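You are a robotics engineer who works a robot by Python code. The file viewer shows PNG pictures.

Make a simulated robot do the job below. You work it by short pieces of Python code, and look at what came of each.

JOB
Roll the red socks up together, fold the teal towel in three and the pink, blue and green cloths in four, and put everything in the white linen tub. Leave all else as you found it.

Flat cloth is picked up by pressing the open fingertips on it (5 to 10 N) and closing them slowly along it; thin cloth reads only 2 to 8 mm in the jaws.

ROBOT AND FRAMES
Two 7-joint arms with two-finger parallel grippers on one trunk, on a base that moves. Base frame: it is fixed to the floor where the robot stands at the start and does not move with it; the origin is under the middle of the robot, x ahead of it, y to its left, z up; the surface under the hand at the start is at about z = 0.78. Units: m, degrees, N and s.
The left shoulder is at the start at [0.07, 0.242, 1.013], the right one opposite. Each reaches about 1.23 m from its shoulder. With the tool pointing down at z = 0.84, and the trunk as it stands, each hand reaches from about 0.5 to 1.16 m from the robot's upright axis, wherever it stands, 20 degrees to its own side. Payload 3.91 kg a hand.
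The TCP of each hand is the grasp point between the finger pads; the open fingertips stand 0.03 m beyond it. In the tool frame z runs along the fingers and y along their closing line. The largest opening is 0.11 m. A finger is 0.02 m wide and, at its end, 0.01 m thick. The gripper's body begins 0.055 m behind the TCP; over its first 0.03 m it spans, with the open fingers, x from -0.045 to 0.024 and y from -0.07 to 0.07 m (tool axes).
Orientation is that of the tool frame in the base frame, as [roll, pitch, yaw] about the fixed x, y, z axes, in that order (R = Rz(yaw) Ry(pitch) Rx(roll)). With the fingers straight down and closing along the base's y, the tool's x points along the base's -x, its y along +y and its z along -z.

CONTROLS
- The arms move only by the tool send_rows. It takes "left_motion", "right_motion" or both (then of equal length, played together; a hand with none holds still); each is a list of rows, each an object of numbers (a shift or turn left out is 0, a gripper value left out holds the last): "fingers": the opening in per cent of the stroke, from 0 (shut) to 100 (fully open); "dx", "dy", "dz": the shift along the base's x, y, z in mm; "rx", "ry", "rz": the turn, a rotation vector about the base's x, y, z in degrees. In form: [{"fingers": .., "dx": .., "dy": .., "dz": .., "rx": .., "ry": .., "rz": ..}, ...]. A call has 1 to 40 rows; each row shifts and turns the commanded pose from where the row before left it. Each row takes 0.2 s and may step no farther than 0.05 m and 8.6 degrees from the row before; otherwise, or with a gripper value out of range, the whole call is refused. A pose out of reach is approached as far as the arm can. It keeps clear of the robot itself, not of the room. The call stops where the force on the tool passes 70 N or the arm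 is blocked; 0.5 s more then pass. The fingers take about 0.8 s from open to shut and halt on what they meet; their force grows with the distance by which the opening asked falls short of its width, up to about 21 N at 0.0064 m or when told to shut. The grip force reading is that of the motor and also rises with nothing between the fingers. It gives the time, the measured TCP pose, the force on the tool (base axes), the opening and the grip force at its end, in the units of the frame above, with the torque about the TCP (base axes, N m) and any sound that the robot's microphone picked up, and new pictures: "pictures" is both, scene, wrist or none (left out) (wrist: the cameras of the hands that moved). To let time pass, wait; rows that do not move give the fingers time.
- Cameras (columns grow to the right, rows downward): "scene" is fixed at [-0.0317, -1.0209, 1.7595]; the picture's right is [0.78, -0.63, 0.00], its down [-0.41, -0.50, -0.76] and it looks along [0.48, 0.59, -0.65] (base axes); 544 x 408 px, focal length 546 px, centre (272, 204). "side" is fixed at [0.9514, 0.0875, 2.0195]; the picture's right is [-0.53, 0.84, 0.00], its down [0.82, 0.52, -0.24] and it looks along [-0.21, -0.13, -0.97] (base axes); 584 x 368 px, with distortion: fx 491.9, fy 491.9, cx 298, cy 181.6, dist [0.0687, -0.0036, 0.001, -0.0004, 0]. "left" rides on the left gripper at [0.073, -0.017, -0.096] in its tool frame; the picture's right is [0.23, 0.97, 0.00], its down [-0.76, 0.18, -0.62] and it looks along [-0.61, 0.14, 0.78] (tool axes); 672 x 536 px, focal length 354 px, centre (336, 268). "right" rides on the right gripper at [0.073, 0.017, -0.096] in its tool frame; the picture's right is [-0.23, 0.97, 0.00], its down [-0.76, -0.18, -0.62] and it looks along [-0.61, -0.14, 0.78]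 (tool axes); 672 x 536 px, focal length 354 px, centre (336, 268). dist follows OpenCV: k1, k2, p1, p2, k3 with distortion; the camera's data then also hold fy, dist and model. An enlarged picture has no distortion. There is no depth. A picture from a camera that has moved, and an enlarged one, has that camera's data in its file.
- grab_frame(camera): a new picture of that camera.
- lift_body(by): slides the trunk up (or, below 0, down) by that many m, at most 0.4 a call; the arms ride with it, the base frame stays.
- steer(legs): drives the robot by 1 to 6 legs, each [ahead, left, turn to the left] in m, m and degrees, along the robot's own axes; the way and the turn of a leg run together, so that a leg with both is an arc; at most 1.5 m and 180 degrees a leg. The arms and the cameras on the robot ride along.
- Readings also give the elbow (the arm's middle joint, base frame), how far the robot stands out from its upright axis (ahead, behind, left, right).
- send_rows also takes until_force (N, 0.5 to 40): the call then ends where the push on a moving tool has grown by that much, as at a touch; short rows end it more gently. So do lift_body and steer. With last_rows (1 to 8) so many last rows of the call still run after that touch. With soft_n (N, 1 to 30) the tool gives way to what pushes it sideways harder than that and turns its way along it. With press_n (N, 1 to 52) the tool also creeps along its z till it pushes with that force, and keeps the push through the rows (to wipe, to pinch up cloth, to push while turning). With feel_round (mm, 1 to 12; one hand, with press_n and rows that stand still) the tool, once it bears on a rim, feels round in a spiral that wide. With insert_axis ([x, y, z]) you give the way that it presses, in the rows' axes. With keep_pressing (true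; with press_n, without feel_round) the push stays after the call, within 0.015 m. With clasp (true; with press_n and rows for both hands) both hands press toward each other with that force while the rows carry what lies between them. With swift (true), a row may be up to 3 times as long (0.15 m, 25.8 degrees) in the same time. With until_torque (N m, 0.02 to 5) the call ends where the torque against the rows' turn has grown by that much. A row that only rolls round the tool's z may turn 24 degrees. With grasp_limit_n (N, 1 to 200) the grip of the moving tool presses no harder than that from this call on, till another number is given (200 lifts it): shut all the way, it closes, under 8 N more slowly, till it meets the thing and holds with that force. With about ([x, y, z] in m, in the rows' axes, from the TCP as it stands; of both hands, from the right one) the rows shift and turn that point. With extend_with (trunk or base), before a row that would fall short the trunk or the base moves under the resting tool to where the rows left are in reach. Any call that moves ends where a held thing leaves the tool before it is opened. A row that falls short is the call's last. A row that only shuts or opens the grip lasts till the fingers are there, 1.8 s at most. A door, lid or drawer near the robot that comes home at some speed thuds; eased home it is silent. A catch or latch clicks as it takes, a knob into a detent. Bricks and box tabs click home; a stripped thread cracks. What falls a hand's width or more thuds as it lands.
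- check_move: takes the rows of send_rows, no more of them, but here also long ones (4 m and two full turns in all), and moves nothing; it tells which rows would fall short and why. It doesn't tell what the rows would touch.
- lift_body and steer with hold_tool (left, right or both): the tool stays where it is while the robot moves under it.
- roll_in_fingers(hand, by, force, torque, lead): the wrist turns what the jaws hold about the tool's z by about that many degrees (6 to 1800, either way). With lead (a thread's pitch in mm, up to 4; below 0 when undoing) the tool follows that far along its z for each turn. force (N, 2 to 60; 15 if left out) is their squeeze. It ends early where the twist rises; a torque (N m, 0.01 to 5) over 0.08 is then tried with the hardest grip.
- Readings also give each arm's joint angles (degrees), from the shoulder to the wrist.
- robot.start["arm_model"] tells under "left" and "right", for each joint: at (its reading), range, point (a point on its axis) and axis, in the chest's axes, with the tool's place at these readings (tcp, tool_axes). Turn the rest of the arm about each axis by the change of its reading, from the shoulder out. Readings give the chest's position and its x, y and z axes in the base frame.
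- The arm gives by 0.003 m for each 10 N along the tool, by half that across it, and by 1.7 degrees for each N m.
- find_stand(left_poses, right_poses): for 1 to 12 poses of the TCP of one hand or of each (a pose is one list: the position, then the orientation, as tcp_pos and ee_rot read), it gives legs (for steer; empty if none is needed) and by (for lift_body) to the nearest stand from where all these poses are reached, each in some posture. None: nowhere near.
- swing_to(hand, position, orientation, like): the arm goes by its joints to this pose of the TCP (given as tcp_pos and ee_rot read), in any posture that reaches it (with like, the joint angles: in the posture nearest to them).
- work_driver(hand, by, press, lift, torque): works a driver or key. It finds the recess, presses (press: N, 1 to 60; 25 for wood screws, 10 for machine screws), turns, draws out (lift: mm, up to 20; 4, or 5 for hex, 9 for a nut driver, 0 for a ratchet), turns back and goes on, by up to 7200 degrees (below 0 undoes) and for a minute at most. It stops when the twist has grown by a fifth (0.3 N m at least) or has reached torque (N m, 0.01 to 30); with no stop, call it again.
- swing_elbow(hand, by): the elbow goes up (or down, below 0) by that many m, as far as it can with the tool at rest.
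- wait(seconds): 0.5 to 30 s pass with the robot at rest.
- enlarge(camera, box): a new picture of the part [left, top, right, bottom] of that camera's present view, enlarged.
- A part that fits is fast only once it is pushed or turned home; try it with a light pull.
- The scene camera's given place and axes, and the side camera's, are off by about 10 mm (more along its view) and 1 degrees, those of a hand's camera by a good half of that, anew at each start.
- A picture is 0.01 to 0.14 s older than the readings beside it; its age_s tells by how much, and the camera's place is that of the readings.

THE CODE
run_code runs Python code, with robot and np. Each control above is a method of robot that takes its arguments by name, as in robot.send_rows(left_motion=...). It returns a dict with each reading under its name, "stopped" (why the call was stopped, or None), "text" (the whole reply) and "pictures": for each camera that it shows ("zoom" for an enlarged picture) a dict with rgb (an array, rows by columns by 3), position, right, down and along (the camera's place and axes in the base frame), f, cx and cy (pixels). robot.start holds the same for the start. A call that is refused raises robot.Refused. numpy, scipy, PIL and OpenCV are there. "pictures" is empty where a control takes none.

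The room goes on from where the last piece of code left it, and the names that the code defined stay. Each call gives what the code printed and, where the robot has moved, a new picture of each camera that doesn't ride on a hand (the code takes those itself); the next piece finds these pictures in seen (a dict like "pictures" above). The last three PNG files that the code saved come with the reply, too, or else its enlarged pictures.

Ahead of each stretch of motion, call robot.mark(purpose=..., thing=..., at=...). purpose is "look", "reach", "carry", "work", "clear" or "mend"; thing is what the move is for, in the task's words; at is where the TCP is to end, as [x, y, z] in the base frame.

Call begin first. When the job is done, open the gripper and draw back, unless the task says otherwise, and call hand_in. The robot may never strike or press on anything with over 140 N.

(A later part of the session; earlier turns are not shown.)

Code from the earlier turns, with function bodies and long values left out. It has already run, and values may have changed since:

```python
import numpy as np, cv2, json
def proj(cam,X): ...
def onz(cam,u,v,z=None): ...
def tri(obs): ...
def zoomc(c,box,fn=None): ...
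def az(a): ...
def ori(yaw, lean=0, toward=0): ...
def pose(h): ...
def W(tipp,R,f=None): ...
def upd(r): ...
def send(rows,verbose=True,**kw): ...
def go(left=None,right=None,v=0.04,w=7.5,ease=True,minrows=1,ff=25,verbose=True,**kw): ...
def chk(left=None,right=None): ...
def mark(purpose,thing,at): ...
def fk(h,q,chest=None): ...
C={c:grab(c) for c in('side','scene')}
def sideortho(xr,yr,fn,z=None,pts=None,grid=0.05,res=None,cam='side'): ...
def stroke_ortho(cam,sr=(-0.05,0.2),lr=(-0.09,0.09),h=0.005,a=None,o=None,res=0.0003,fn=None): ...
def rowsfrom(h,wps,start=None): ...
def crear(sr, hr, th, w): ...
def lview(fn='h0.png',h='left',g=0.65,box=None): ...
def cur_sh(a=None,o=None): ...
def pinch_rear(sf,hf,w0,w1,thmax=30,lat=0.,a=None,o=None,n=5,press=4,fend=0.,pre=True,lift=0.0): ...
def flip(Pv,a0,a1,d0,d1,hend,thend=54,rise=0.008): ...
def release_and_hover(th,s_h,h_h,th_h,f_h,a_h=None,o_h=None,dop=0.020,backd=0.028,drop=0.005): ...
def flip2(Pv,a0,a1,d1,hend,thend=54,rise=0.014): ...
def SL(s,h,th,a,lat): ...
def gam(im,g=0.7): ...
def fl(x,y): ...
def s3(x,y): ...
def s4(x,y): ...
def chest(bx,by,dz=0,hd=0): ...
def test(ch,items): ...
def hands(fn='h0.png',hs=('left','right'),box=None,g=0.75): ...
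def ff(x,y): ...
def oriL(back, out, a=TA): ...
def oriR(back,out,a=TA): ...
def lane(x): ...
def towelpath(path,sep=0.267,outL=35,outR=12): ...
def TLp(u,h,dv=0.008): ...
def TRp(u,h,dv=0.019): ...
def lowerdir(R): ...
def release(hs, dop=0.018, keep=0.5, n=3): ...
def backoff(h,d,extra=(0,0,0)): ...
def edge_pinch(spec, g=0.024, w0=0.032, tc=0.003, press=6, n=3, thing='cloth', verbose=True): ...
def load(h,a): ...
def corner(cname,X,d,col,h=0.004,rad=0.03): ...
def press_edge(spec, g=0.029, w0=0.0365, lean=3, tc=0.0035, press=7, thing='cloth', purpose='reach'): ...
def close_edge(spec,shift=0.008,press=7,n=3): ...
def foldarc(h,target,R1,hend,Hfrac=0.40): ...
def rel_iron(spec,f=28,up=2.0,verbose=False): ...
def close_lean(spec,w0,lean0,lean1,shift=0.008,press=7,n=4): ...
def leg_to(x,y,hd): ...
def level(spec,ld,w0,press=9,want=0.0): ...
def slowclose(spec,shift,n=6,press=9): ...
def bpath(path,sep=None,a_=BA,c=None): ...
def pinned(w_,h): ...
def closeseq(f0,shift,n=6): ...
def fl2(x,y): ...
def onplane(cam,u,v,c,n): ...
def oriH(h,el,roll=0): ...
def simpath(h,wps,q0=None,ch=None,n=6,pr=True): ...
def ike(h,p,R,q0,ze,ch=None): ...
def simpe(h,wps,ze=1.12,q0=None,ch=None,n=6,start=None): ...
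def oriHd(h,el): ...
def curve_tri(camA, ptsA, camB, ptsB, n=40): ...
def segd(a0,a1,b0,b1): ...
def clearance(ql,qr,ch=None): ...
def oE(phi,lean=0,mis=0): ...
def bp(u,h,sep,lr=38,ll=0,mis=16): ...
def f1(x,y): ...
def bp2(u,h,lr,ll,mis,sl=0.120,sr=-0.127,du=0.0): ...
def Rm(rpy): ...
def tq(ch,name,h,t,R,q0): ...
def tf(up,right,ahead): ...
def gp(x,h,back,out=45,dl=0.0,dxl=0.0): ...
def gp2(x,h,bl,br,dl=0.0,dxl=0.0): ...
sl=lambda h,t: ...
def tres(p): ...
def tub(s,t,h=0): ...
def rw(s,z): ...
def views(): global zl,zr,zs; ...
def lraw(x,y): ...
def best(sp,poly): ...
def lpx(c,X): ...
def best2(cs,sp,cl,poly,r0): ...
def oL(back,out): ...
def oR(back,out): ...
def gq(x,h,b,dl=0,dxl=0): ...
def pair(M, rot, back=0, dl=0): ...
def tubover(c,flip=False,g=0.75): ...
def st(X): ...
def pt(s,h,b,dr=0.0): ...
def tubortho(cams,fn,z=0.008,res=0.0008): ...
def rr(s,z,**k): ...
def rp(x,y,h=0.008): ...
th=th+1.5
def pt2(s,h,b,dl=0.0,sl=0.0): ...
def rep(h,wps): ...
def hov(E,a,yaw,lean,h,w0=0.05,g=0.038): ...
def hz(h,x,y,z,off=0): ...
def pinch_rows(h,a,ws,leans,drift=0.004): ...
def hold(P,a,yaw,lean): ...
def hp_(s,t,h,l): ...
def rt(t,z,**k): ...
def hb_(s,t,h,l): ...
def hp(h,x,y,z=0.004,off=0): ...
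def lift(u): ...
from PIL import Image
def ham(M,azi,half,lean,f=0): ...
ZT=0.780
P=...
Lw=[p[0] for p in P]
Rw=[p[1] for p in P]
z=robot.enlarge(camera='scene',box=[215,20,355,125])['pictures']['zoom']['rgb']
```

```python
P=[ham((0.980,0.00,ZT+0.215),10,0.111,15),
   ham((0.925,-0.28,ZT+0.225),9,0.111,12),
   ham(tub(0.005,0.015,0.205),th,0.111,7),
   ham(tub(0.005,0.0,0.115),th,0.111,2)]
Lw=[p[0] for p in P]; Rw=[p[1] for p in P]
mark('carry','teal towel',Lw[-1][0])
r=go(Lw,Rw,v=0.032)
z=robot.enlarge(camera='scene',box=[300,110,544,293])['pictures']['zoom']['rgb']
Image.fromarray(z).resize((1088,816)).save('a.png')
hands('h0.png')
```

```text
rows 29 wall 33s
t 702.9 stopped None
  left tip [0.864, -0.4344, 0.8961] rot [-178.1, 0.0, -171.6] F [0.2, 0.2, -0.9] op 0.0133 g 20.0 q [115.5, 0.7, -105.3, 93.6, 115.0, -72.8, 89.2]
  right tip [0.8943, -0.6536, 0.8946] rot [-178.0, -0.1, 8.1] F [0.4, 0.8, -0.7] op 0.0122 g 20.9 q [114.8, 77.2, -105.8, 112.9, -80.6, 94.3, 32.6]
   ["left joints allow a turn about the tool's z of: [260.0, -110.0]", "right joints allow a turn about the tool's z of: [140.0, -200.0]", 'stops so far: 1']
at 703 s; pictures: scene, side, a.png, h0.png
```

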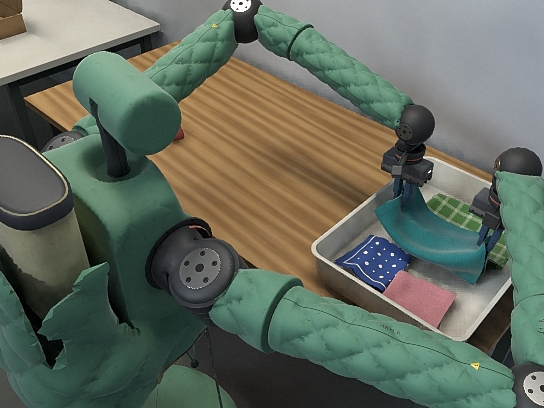

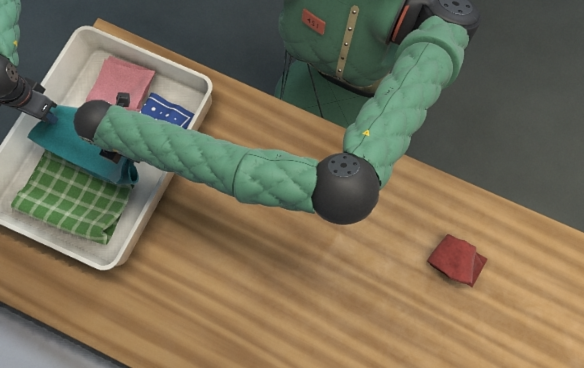

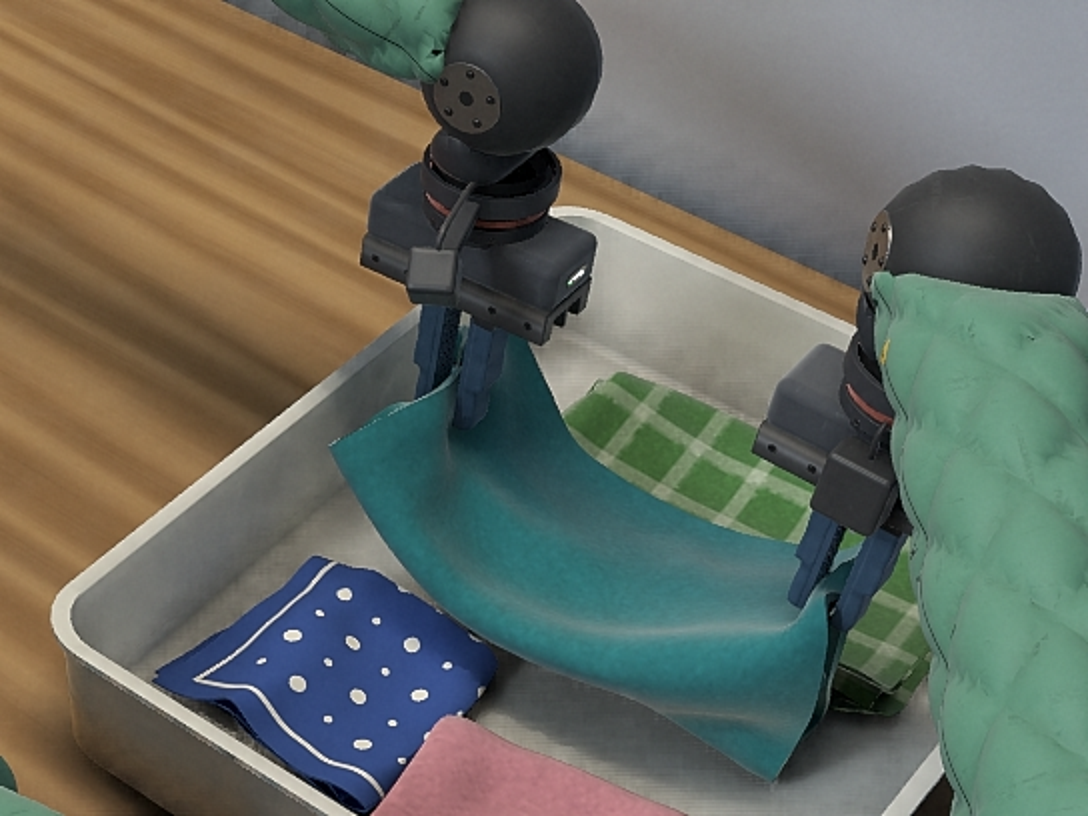

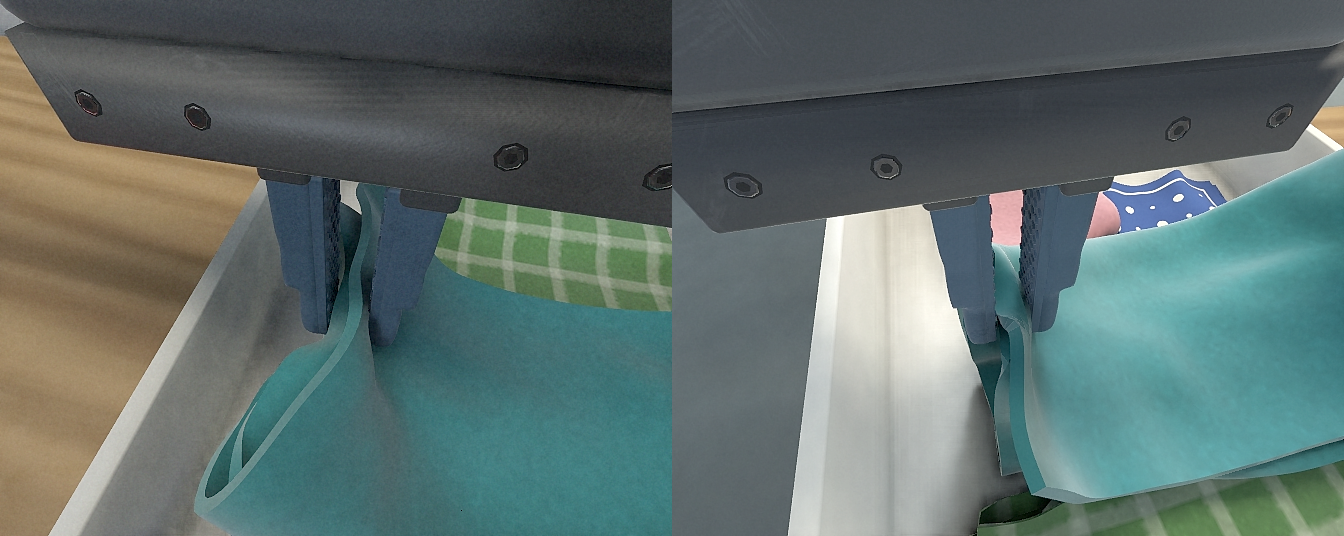

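```python
z=robot.enlarge(camera='scene',box=[440,215,530,283])['pictures']['zoom']['rgb']
z=robot.enlarge(camera='scene',box=[435,222,525,290])['pictures']['zoom']['rgb']
Image.fromarray(gam(z,0.7)).resize((1088,816)).save('a.png')
z=robot.enlarge(camera='side',box=[0,80,160,200])['pictures']['zoom']['rgb']
Image.fromarray(gam(z,0.7)).resize((1088,816)).save('b.png')
hands('h0.png',hs=('right',),box=[150,0,520,295],g=0.65)
```

```text
at 703 s; pictures: a.png, b.png, h0.png
```

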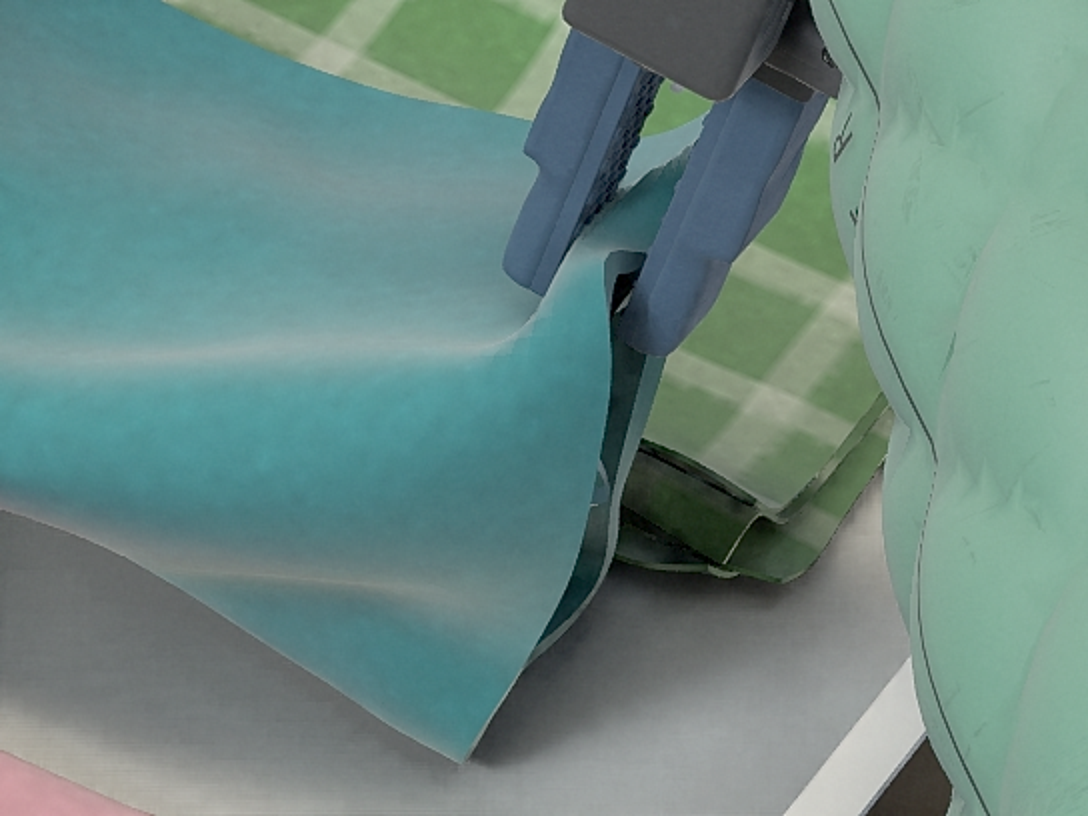

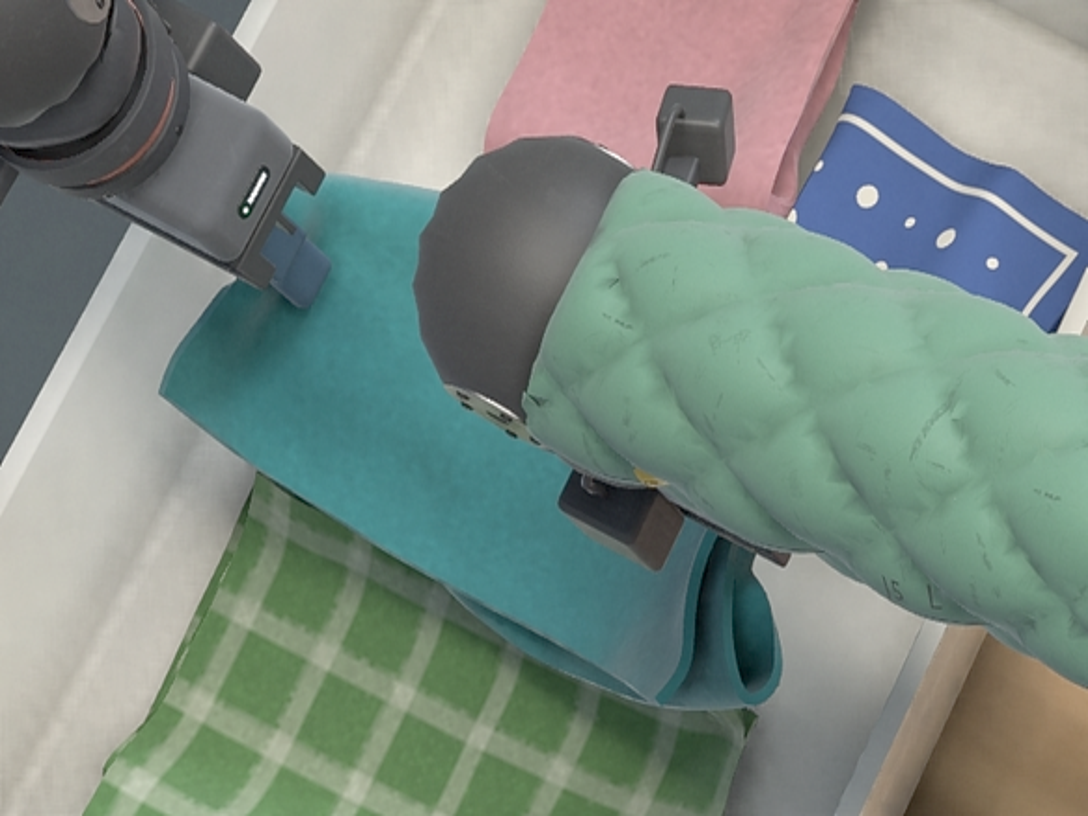

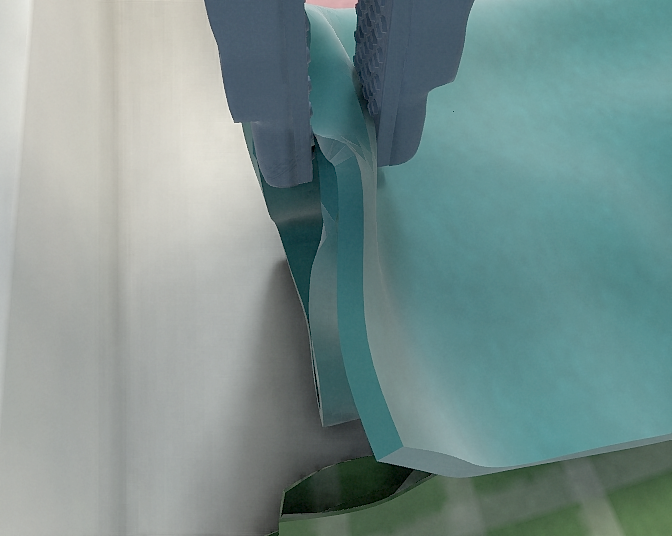

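```python
A=zoomc('scene',[435,222,525,290]); B=zoomc('side',[0,80,160,200])
print(A['rgb'].shape,B['rgb'].shape)
```

```text
(408, 544, 3) (372, 584, 3)
at 703 s; pictures: 1491_zoom.png, 1493_zoom.png
```

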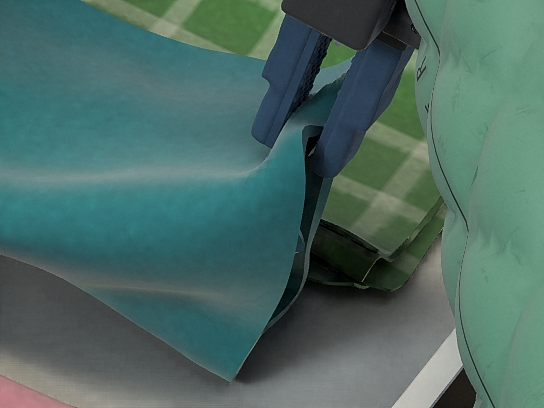

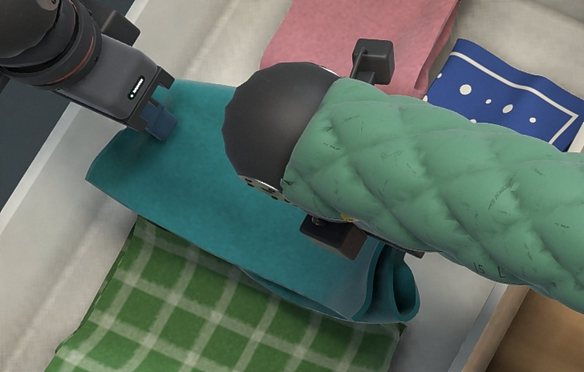

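```python
X,e=tri([(A,232,381),(B,170,80)]); print('near right',st(X),e)
Cz=C['rightz']
X,e=tri([(B,86,179),(Cz,672-380,536-462)]); print('top far right',st(X),e)
for h_ in (0.03,0.05,0.07,0.09):
    Xq=onz(Cz,672-325,536-425,ZT+h_); print(h_,st(Xq),proj(A,Xq)[0],proj(B,Xq)[0])
```

```text
near right [-0.0493 -0.1387  0.0551] [array([40.5, -6.7]), array([19.3, -0.7])]
top far right [ 0.0684 -0.1191  0.1322] [array([-1.2,  1.8]), array([ 2.6, 12.3])]
0.03 [ 0.0499 -0.1208  0.03  ] [329.39097148 255.06296879] [159.61965315 202.09946096]
0.05 [ 0.0526 -0.1218  0.05  ] [348.40642012 217.42909881] [145.15549778 196.59745595]
0.07 [ 0.0553 -0.1228  0.07  ] [367.77514373 179.09605499] [130.22201384 190.91692353]
0.09 [ 0.058  -0.1238  0.09  ] [387.5070795  140.04417044] [114.7959817  185.04903121]
at 703 s; pictures: none, as the robot has not moved
```

```python
P=[ham(tub(0.005,0.002,0.07),th,0.113,1),
   ham(tub(0.005,0.012,0.034),th,0.117,0)]
Lw=[p[0] for p in P]; Rw=[p[1] for p in P]
mark('carry','teal towel',Lw[-1][0])
r=go(Lw,Rw,v=0.014)
z=robot.enlarge(camera='scene',box=[340,160,530,302])['pictures']['zoom']['rgb']
Image.fromarray(gam(z,0.8)).resize((1088,816)).save('a.png')
z=robot.enlarge(camera='side',box=[0,80,180,215])['pictures']['zoom']['rgb']
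Image.fromarray(gam(z,0.7)).resize((1088,816)).save('b.png')
hands('h0.png')
```

```text
rows 8 wall 18s
t 705.2 stopped None
  left tip [0.8607, -0.4176, 0.814] rot [-179.8, 0.0, -172.1] F [0.0, 0.1, -0.3] op 0.0133 g 19.9 q [111.8, 0.5, -109.8, 96.0, 110.6, -69.1, 90.6]
  right tip [0.894, -0.649, 0.8144] rot [179.9, 0.1, 8.1] F [0.6, 0.3, -0.4] op 0.0122 g 21.2 q [111.0, 77.0, -110.5, 114.7, -86.4, 88.0, 33.9]
   ["left joints allow a turn about the tool's z of: [260.0, -100.0]", "right joints allow a turn about the tool's z of: [130.0, -200.0]", 'stops so far: 1']
at 705 s; pictures: scene, side, a.png, b.png, h0.png
```

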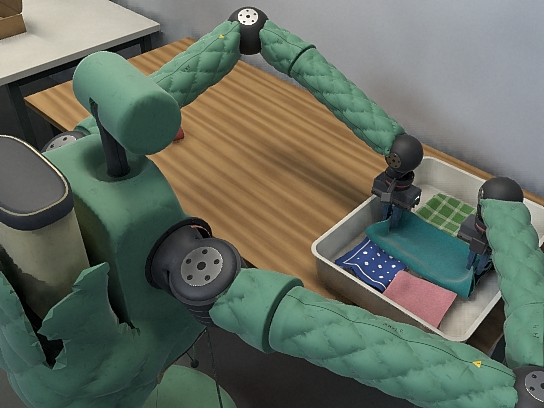

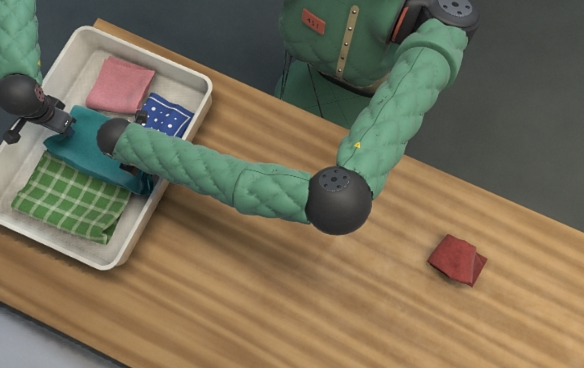

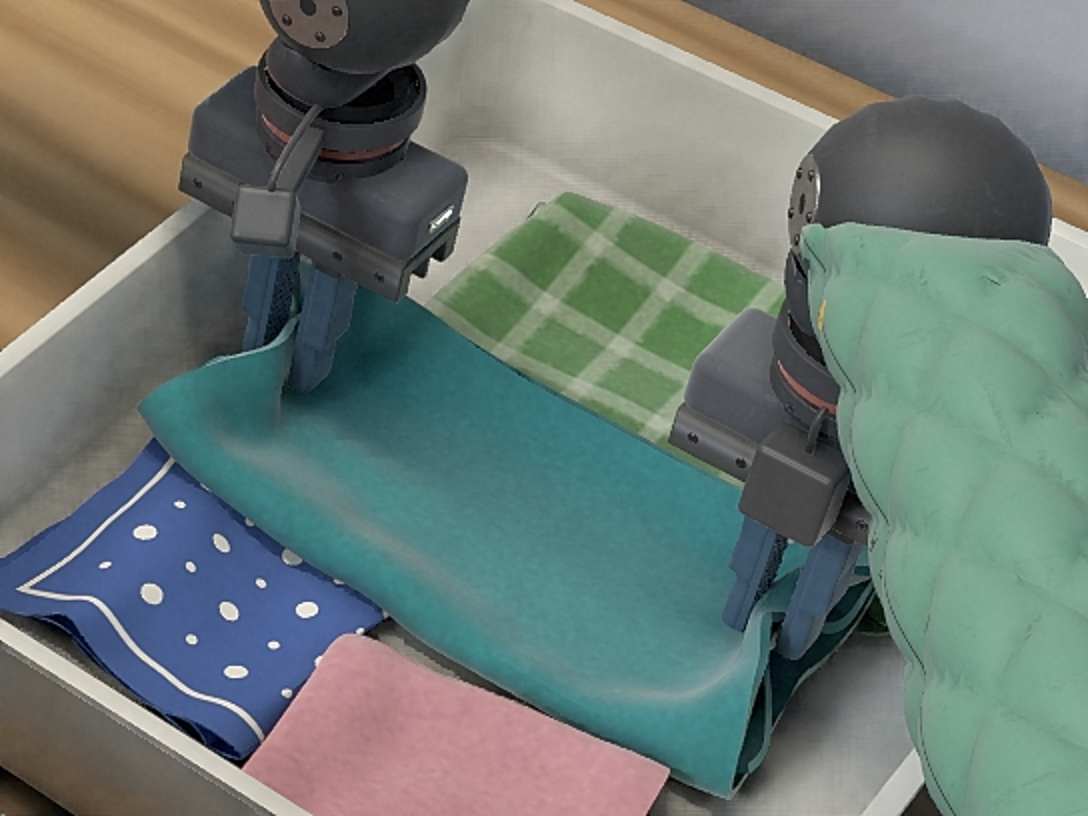

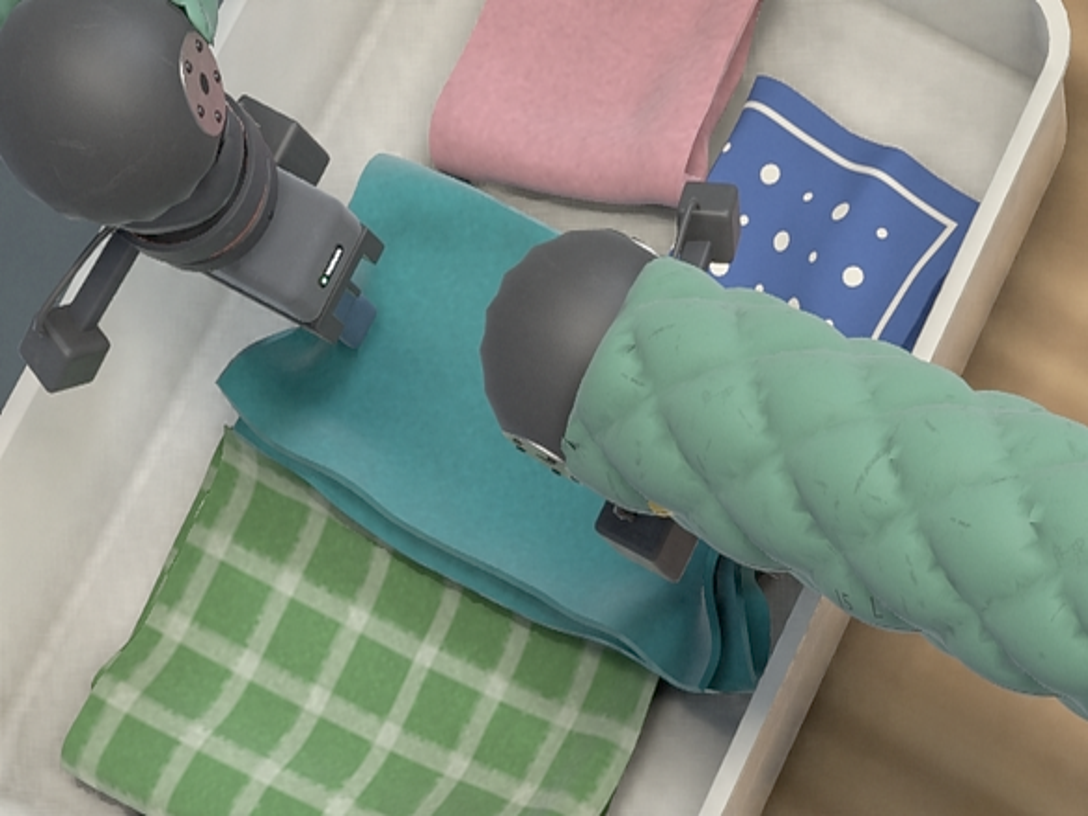

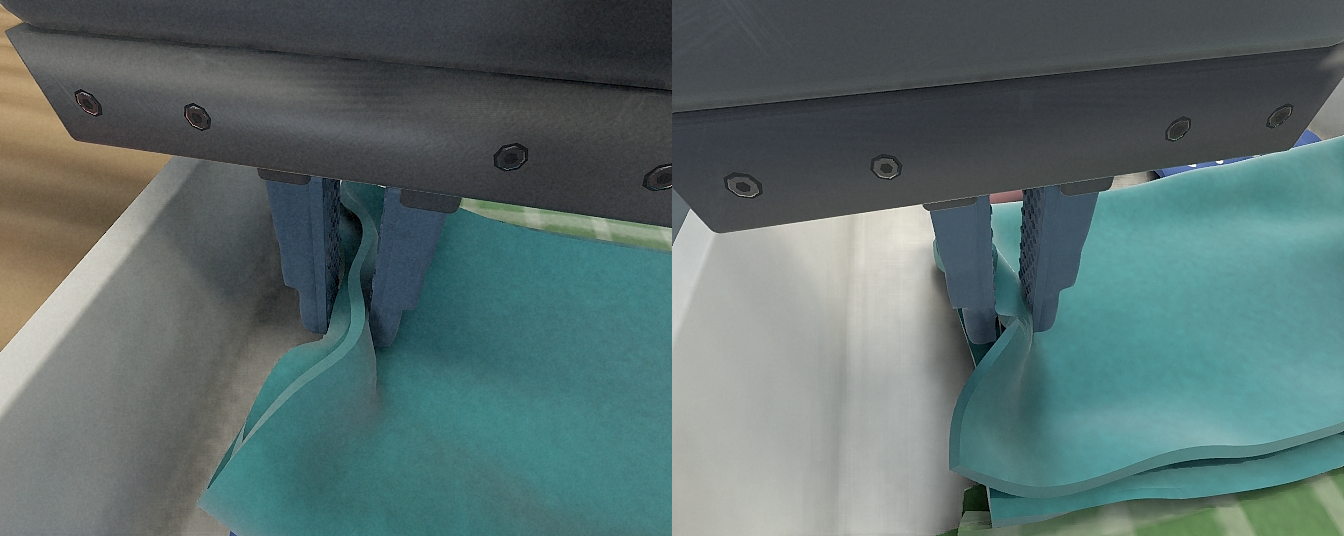

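```python
mark('clear','teal towel',pose('left')[0])
r=send({'left_motion':[dict(fingers=25),dict(fingers=45),dict(),dict()],'right_motion':[dict(fingers=25),dict(fingers=50),dict(),dict()]})
z=robot.enlarge(camera='scene',box=[340,160,530,302])['pictures']['zoom']['rgb']
Image.fromarray(gam(z,0.8)).resize((1088,816)).save('a.png')
hands('h0.png')
```

```text
rows 4 wall 8s
t 706.5 stopped None
  left tip [0.8604, -0.4173, 0.8137] rot [-179.9, -0.2, -172.1] F [0.1, 0.6, -0.2] op 0.0496 g 0.0 q [111.8, 0.5, -109.8, 95.9, 110.7, -69.2, 90.6]
  right tip [0.8938, -0.6486, 0.8145] rot [180.0, 0.2, 8.1] F [0.6, 0.2, -0.4] op 0.0551 g 0.0 q [111.0, 77.0, -110.5, 114.7, -86.2, 88.0, 33.9]
   ["left joints allow a turn about the tool's z of: [260.0, -100.0]", "right joints allow a turn about the tool's z of: [130.0, -200.0]", 'stops so far: 1']
at 707 s; pictures: scene, side, a.png, h0.png
```

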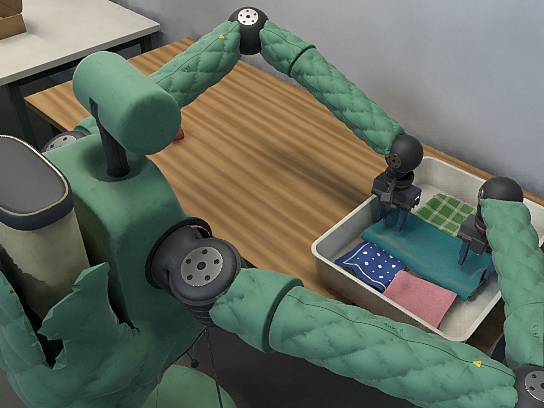

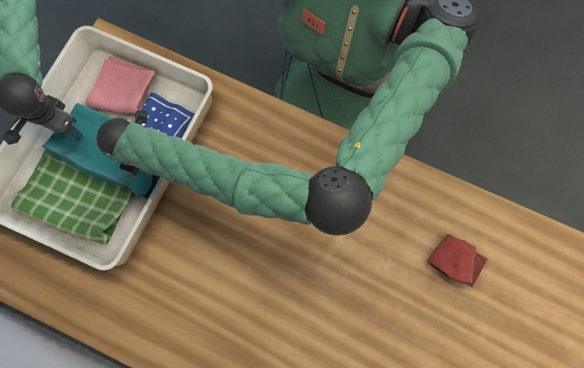

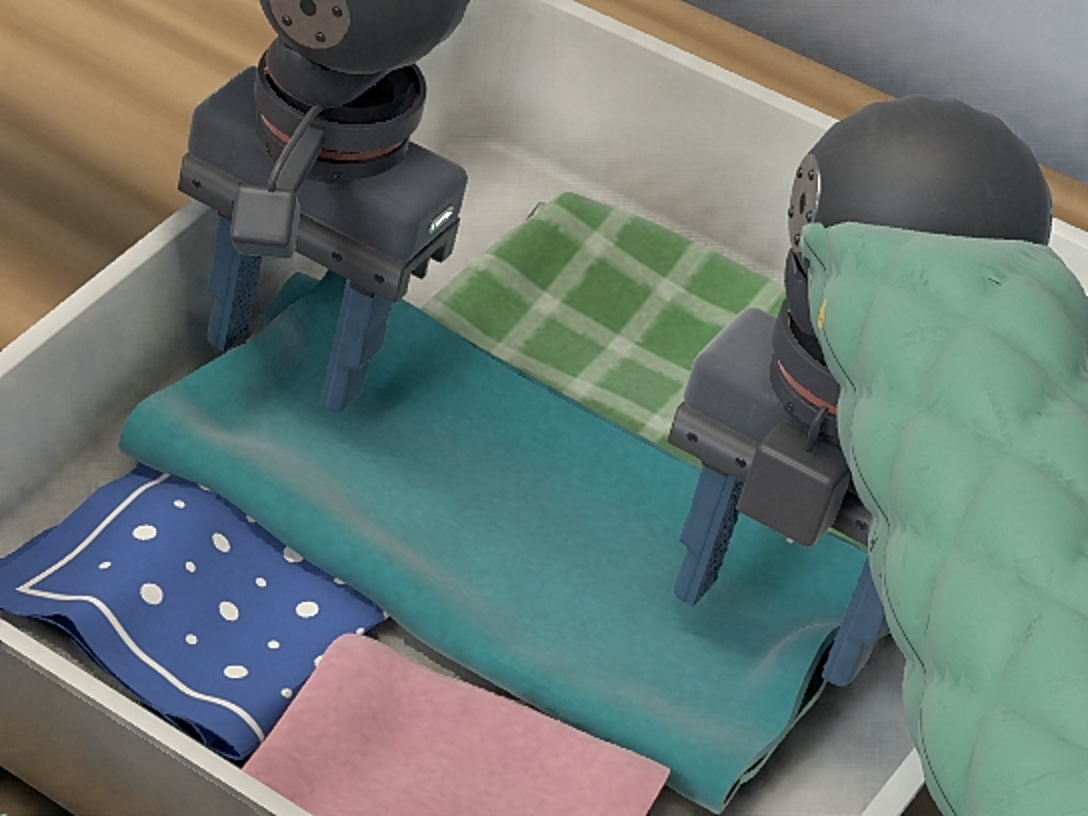

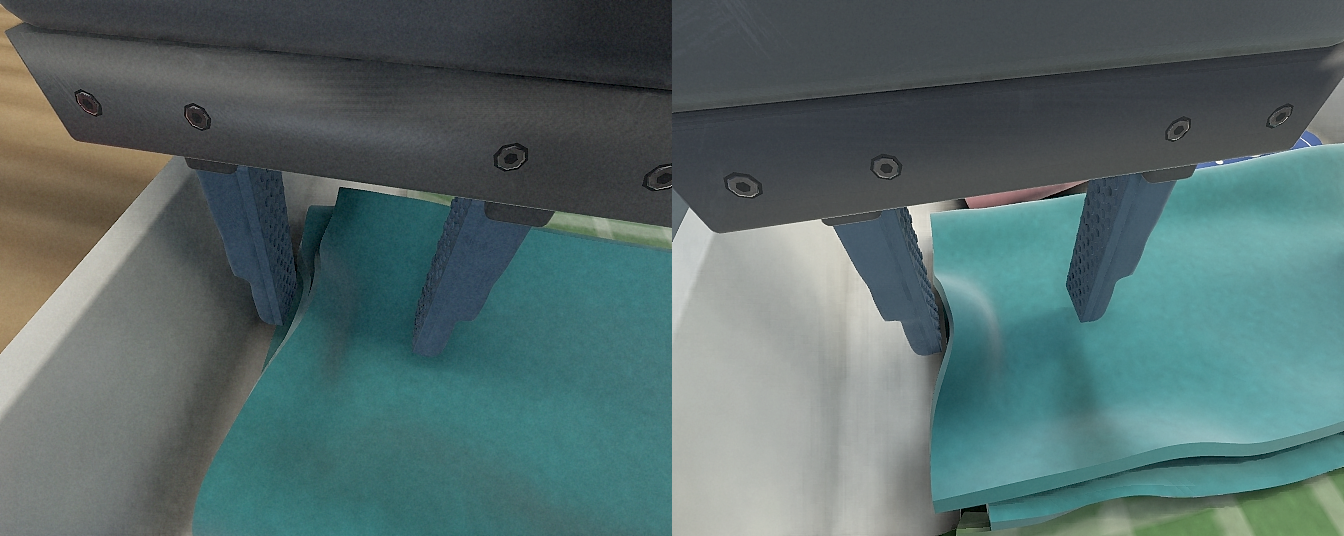

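```python
B=zoomc('side',[405,222,510,300]); Image.fromarray(gam(B['rgb'],0.7)).resize((B['rgb'].shape[1]*2,B['rgb'].shape[0]*2)).save('b.png')
sideortho((0.54,0.76),(0.23,0.47),'a.png')
Rr=[W(tub(0.005,-0.120,0.075),ori(180+th),55), W(tub(0.0,-0.135,0.17),ori(180+th),60), W(tub(-0.03,-0.24,0.24),ori(180+th-8),60), W(tub(-0.10,-0.36,0.26),ori(180+th-20),60)]
Ll=[W(tub(0.005,0.133,0.075),ori(th),48), W(tub(0.0,0.15,0.17),ori(th),60), W((0.76,-0.05,0.99),ori(5),85), W((0.645,0.335,0.925),ori(0),100)]
for i in range(4):
    ql=simpath('left',Ll[:i+1],pr=False); qr=simpath('right',Rr[:i+1],pr=False)
    print(i,np.round(ql).astype(int),np.round(qr).astype(int),'clr %.3f'%clearance(ql,qr),np.round(fk('left',ql)[2][3],2),np.round(fk('right',qr)[2][3],2))
```

```text
0 [ 113    2 -108   95  113  -72   89] [ 113   77 -109  112  -84   91   32] clr 0.253 [0.75 0.05 1.22] [ 0.49 -0.96  1.06]
1 [ 118    5 -104   96  118  -77   87] [ 119   76 -105  110  -80  100   31] clr 0.285 [0.73 0.08 1.26] [ 0.49 -0.96  1.08]
2 [ 126   44 -106  124  116  -83   75] [ 124   81 -103  102  -81  109   28] clr 0.621 [0.56 0.41 1.25] [ 0.45 -0.97  1.07]
3 [ 128   92 -111  129  100 -104   33] [ 167   87 -142   96  -85  112   26] clr 0.864 [0.22 0.57 1.02] [ 0.38 -0.99  1.05]
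at 707 s; pictures: b.png, a.png
```

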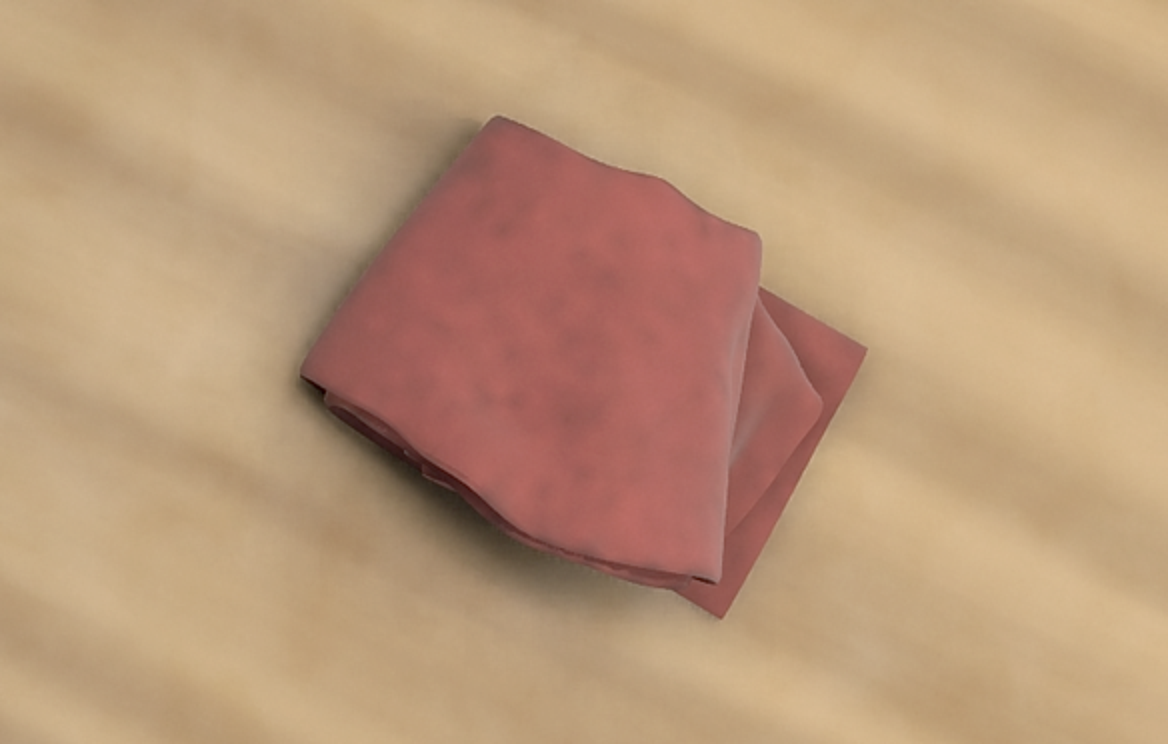

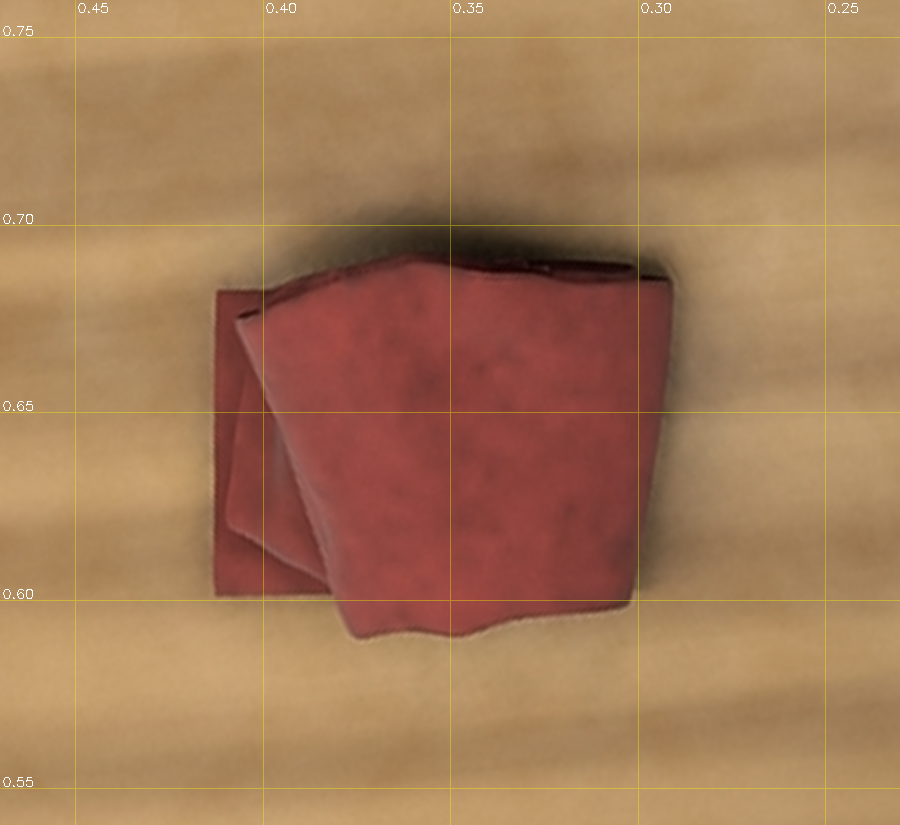

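```python
Rr=[W(tub(0.005,-0.122,0.070),ori(180+th),55), W(tub(0.0,-0.14,0.165),ori(180+th),60), W(tub(-0.01,-0.27,0.225),ori(180+th-8,8,140),60), W(tub(-0.02,-0.36,0.235),ori(180+th-15,14,140),60)]
Ll=[W(tub(0.005,0.134,0.070),ori(th),47), W(tub(0.0,0.145,0.165),ori(th),55), W((0.77,-0.08,0.975),ori(5),85), W((0.645,0.333,0.885),ori(0),100)]
for i in range(4):
    ql=simpath('left',Ll[:i+1],pr=False); qr=simpath('right',Rr[:i+1],pr=False)
    print(i,np.round(ql).astype(int),np.round(qr).astype(int),'clr %.3f'%clearance(ql,qr),np.round(fk('left',ql)[2][3],2),np.round(fk('right',qr)[2][3],2))
mark('clear','teal towel',Ll[1][0])
r=go(Ll[:2],Rr[:2],v=0.03)
z=robot.enlarge(camera='scene',box=[340,160,530,302])['pictures']['zoom']['rgb']
Image.fromarray(gam(z,0.8)).resize((1088,816)).save('a.png')
hands('h0.png')
```

```text
0 [ 113    2 -108   95  113  -71   89] [ 113   77 -109  112  -85   91   32] clr 0.256 [0.75 0.05 1.22] [ 0.49 -0.96  1.06]
1 [ 118    4 -104   95  118  -77   87] [ 119   77 -106  110  -80  100   30] clr 0.285 [0.73 0.07 1.26] [ 0.48 -0.96  1.07]
2 [ 124   40 -107  123  115  -81   77] [ 123   82 -103  103  -89  105   24] clr 0.608 [0.58 0.38 1.26] [ 0.44 -0.97  1.06]
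3 [ 126   93 -114  130   97 -100   33] [ 125   85 -103   98  -97  103   22] clr 0.863 [0.21 0.57 1.01] [ 0.41 -0.98  1.05]
rows 7 wall 3s
t 708.5 stopped None
  left tip [0.8543, -0.4013, 0.945] rot [179.8, -0.1, -172.1] F [0.0, 0.5, -0.1] op 0.0596 g 0.0 q [118.6, 3.9, -103.5, 95.7, 117.6, -77.2, 87.9]
  right tip [0.8943, -0.6841, 0.9449] rot [179.8, -0.1, 8.2] F [0.5, 0.5, -0.7] op 0.0644 g 0.1 q [118.7, 77.7, -104.7, 110.6, -80.4, 100.1, 30.0]
   ["left joints allow a turn about the tool's z of: [260.0, -110.0]", "right joints allow a turn about the tool's z of: [140.0, -200.0]", 'stops so far: 1']
at 709 s; pictures: scene, side, a.png, h0.png
```

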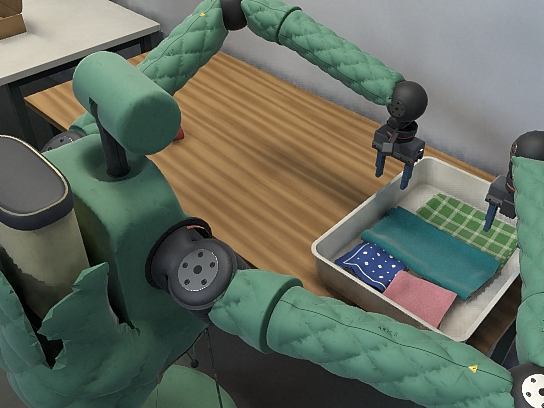

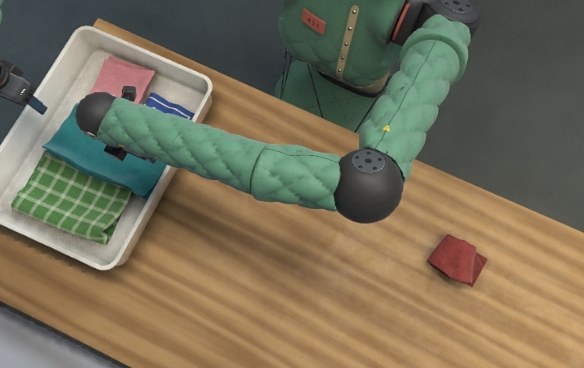

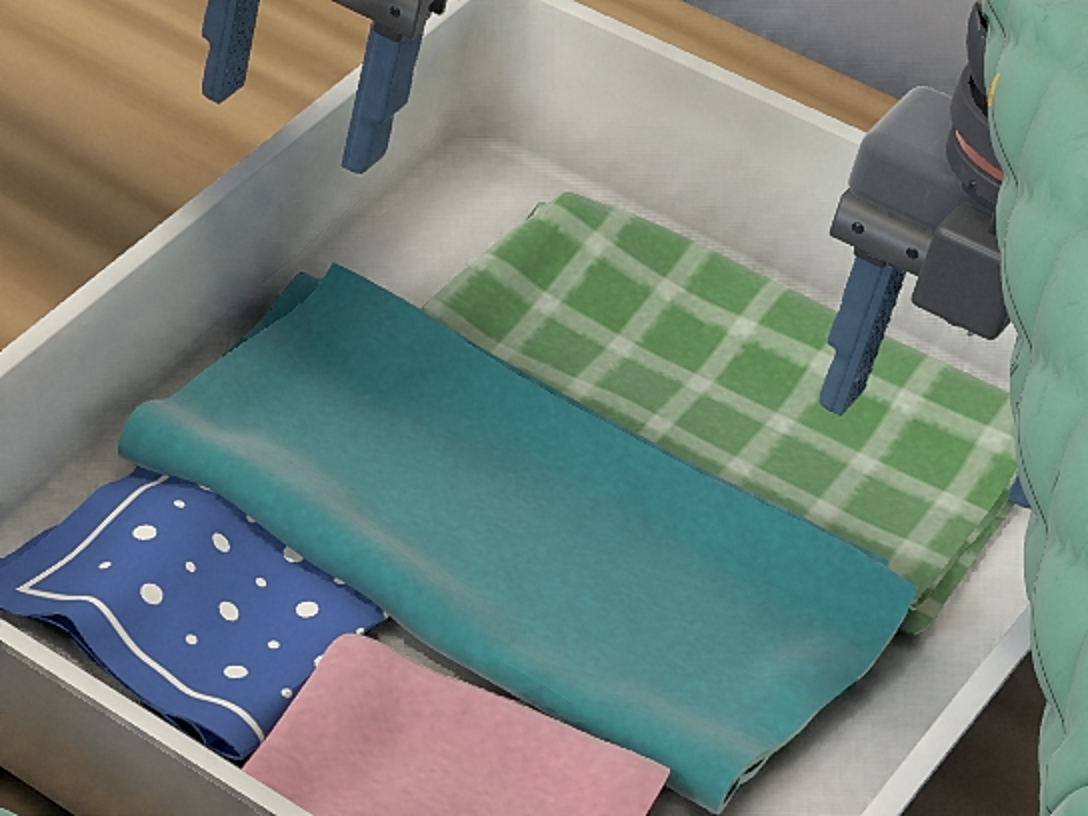

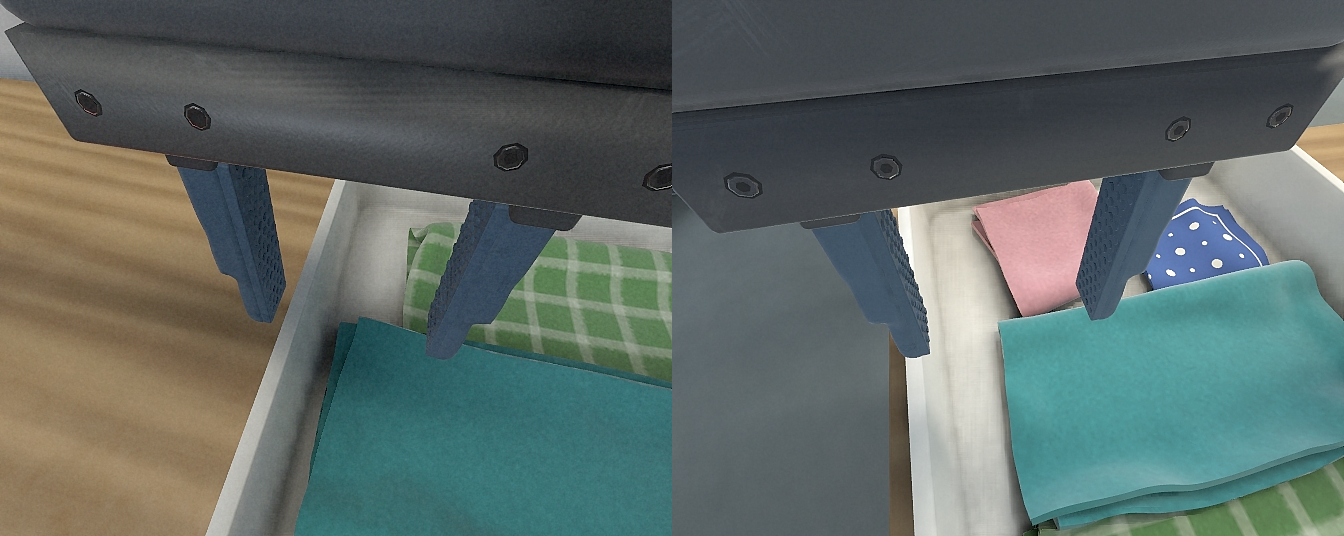

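```python
mark('reach','red socks',(0.642,0.334,0.82))
r=go(Ll[2:],Rr[2:],v=0.045)
print(r['left_elbow'] if 'left_elbow' in r else [k for k in r if 'elbow' in k])
hands('h0.png',hs=('left',))
Image.open('h0.png').resize((1344,1072)).save('h0.png')
B=zoomc('side',[0,10,250,280]); tubortho([B],'b.png',z=0.02)
```

```text
rows 19 wall 3s
t 713.3 stopped None
  left tip [0.6446, 0.3334, 0.8857] rot [-180.0, 0.2, 180.0] F [0.1, 0.4, -0.1] op 0.1095 g 0.1 q [124.3, 92.8, -110.7, 131.1, 97.5, -100.8, 34.1]
  right tip [0.9045, -0.9045, 1.0157] rot [172.4, -11.6, -6.3] F [0.4, 0.3, -0.2] op 0.0644 g 0.0 q [123.1, 86.2, -100.9, 97.8, -96.7, 103.5, 21.1]
   ["left joints allow a turn about the tool's z of: [200.0, -130.0]", "right joints allow a turn about the tool's z of: [150.0, -190.0]", 'stops so far: 1']
[0.213, 0.577, 1.007]
at 713 s; pictures: scene, side, h0.png, b.png
```

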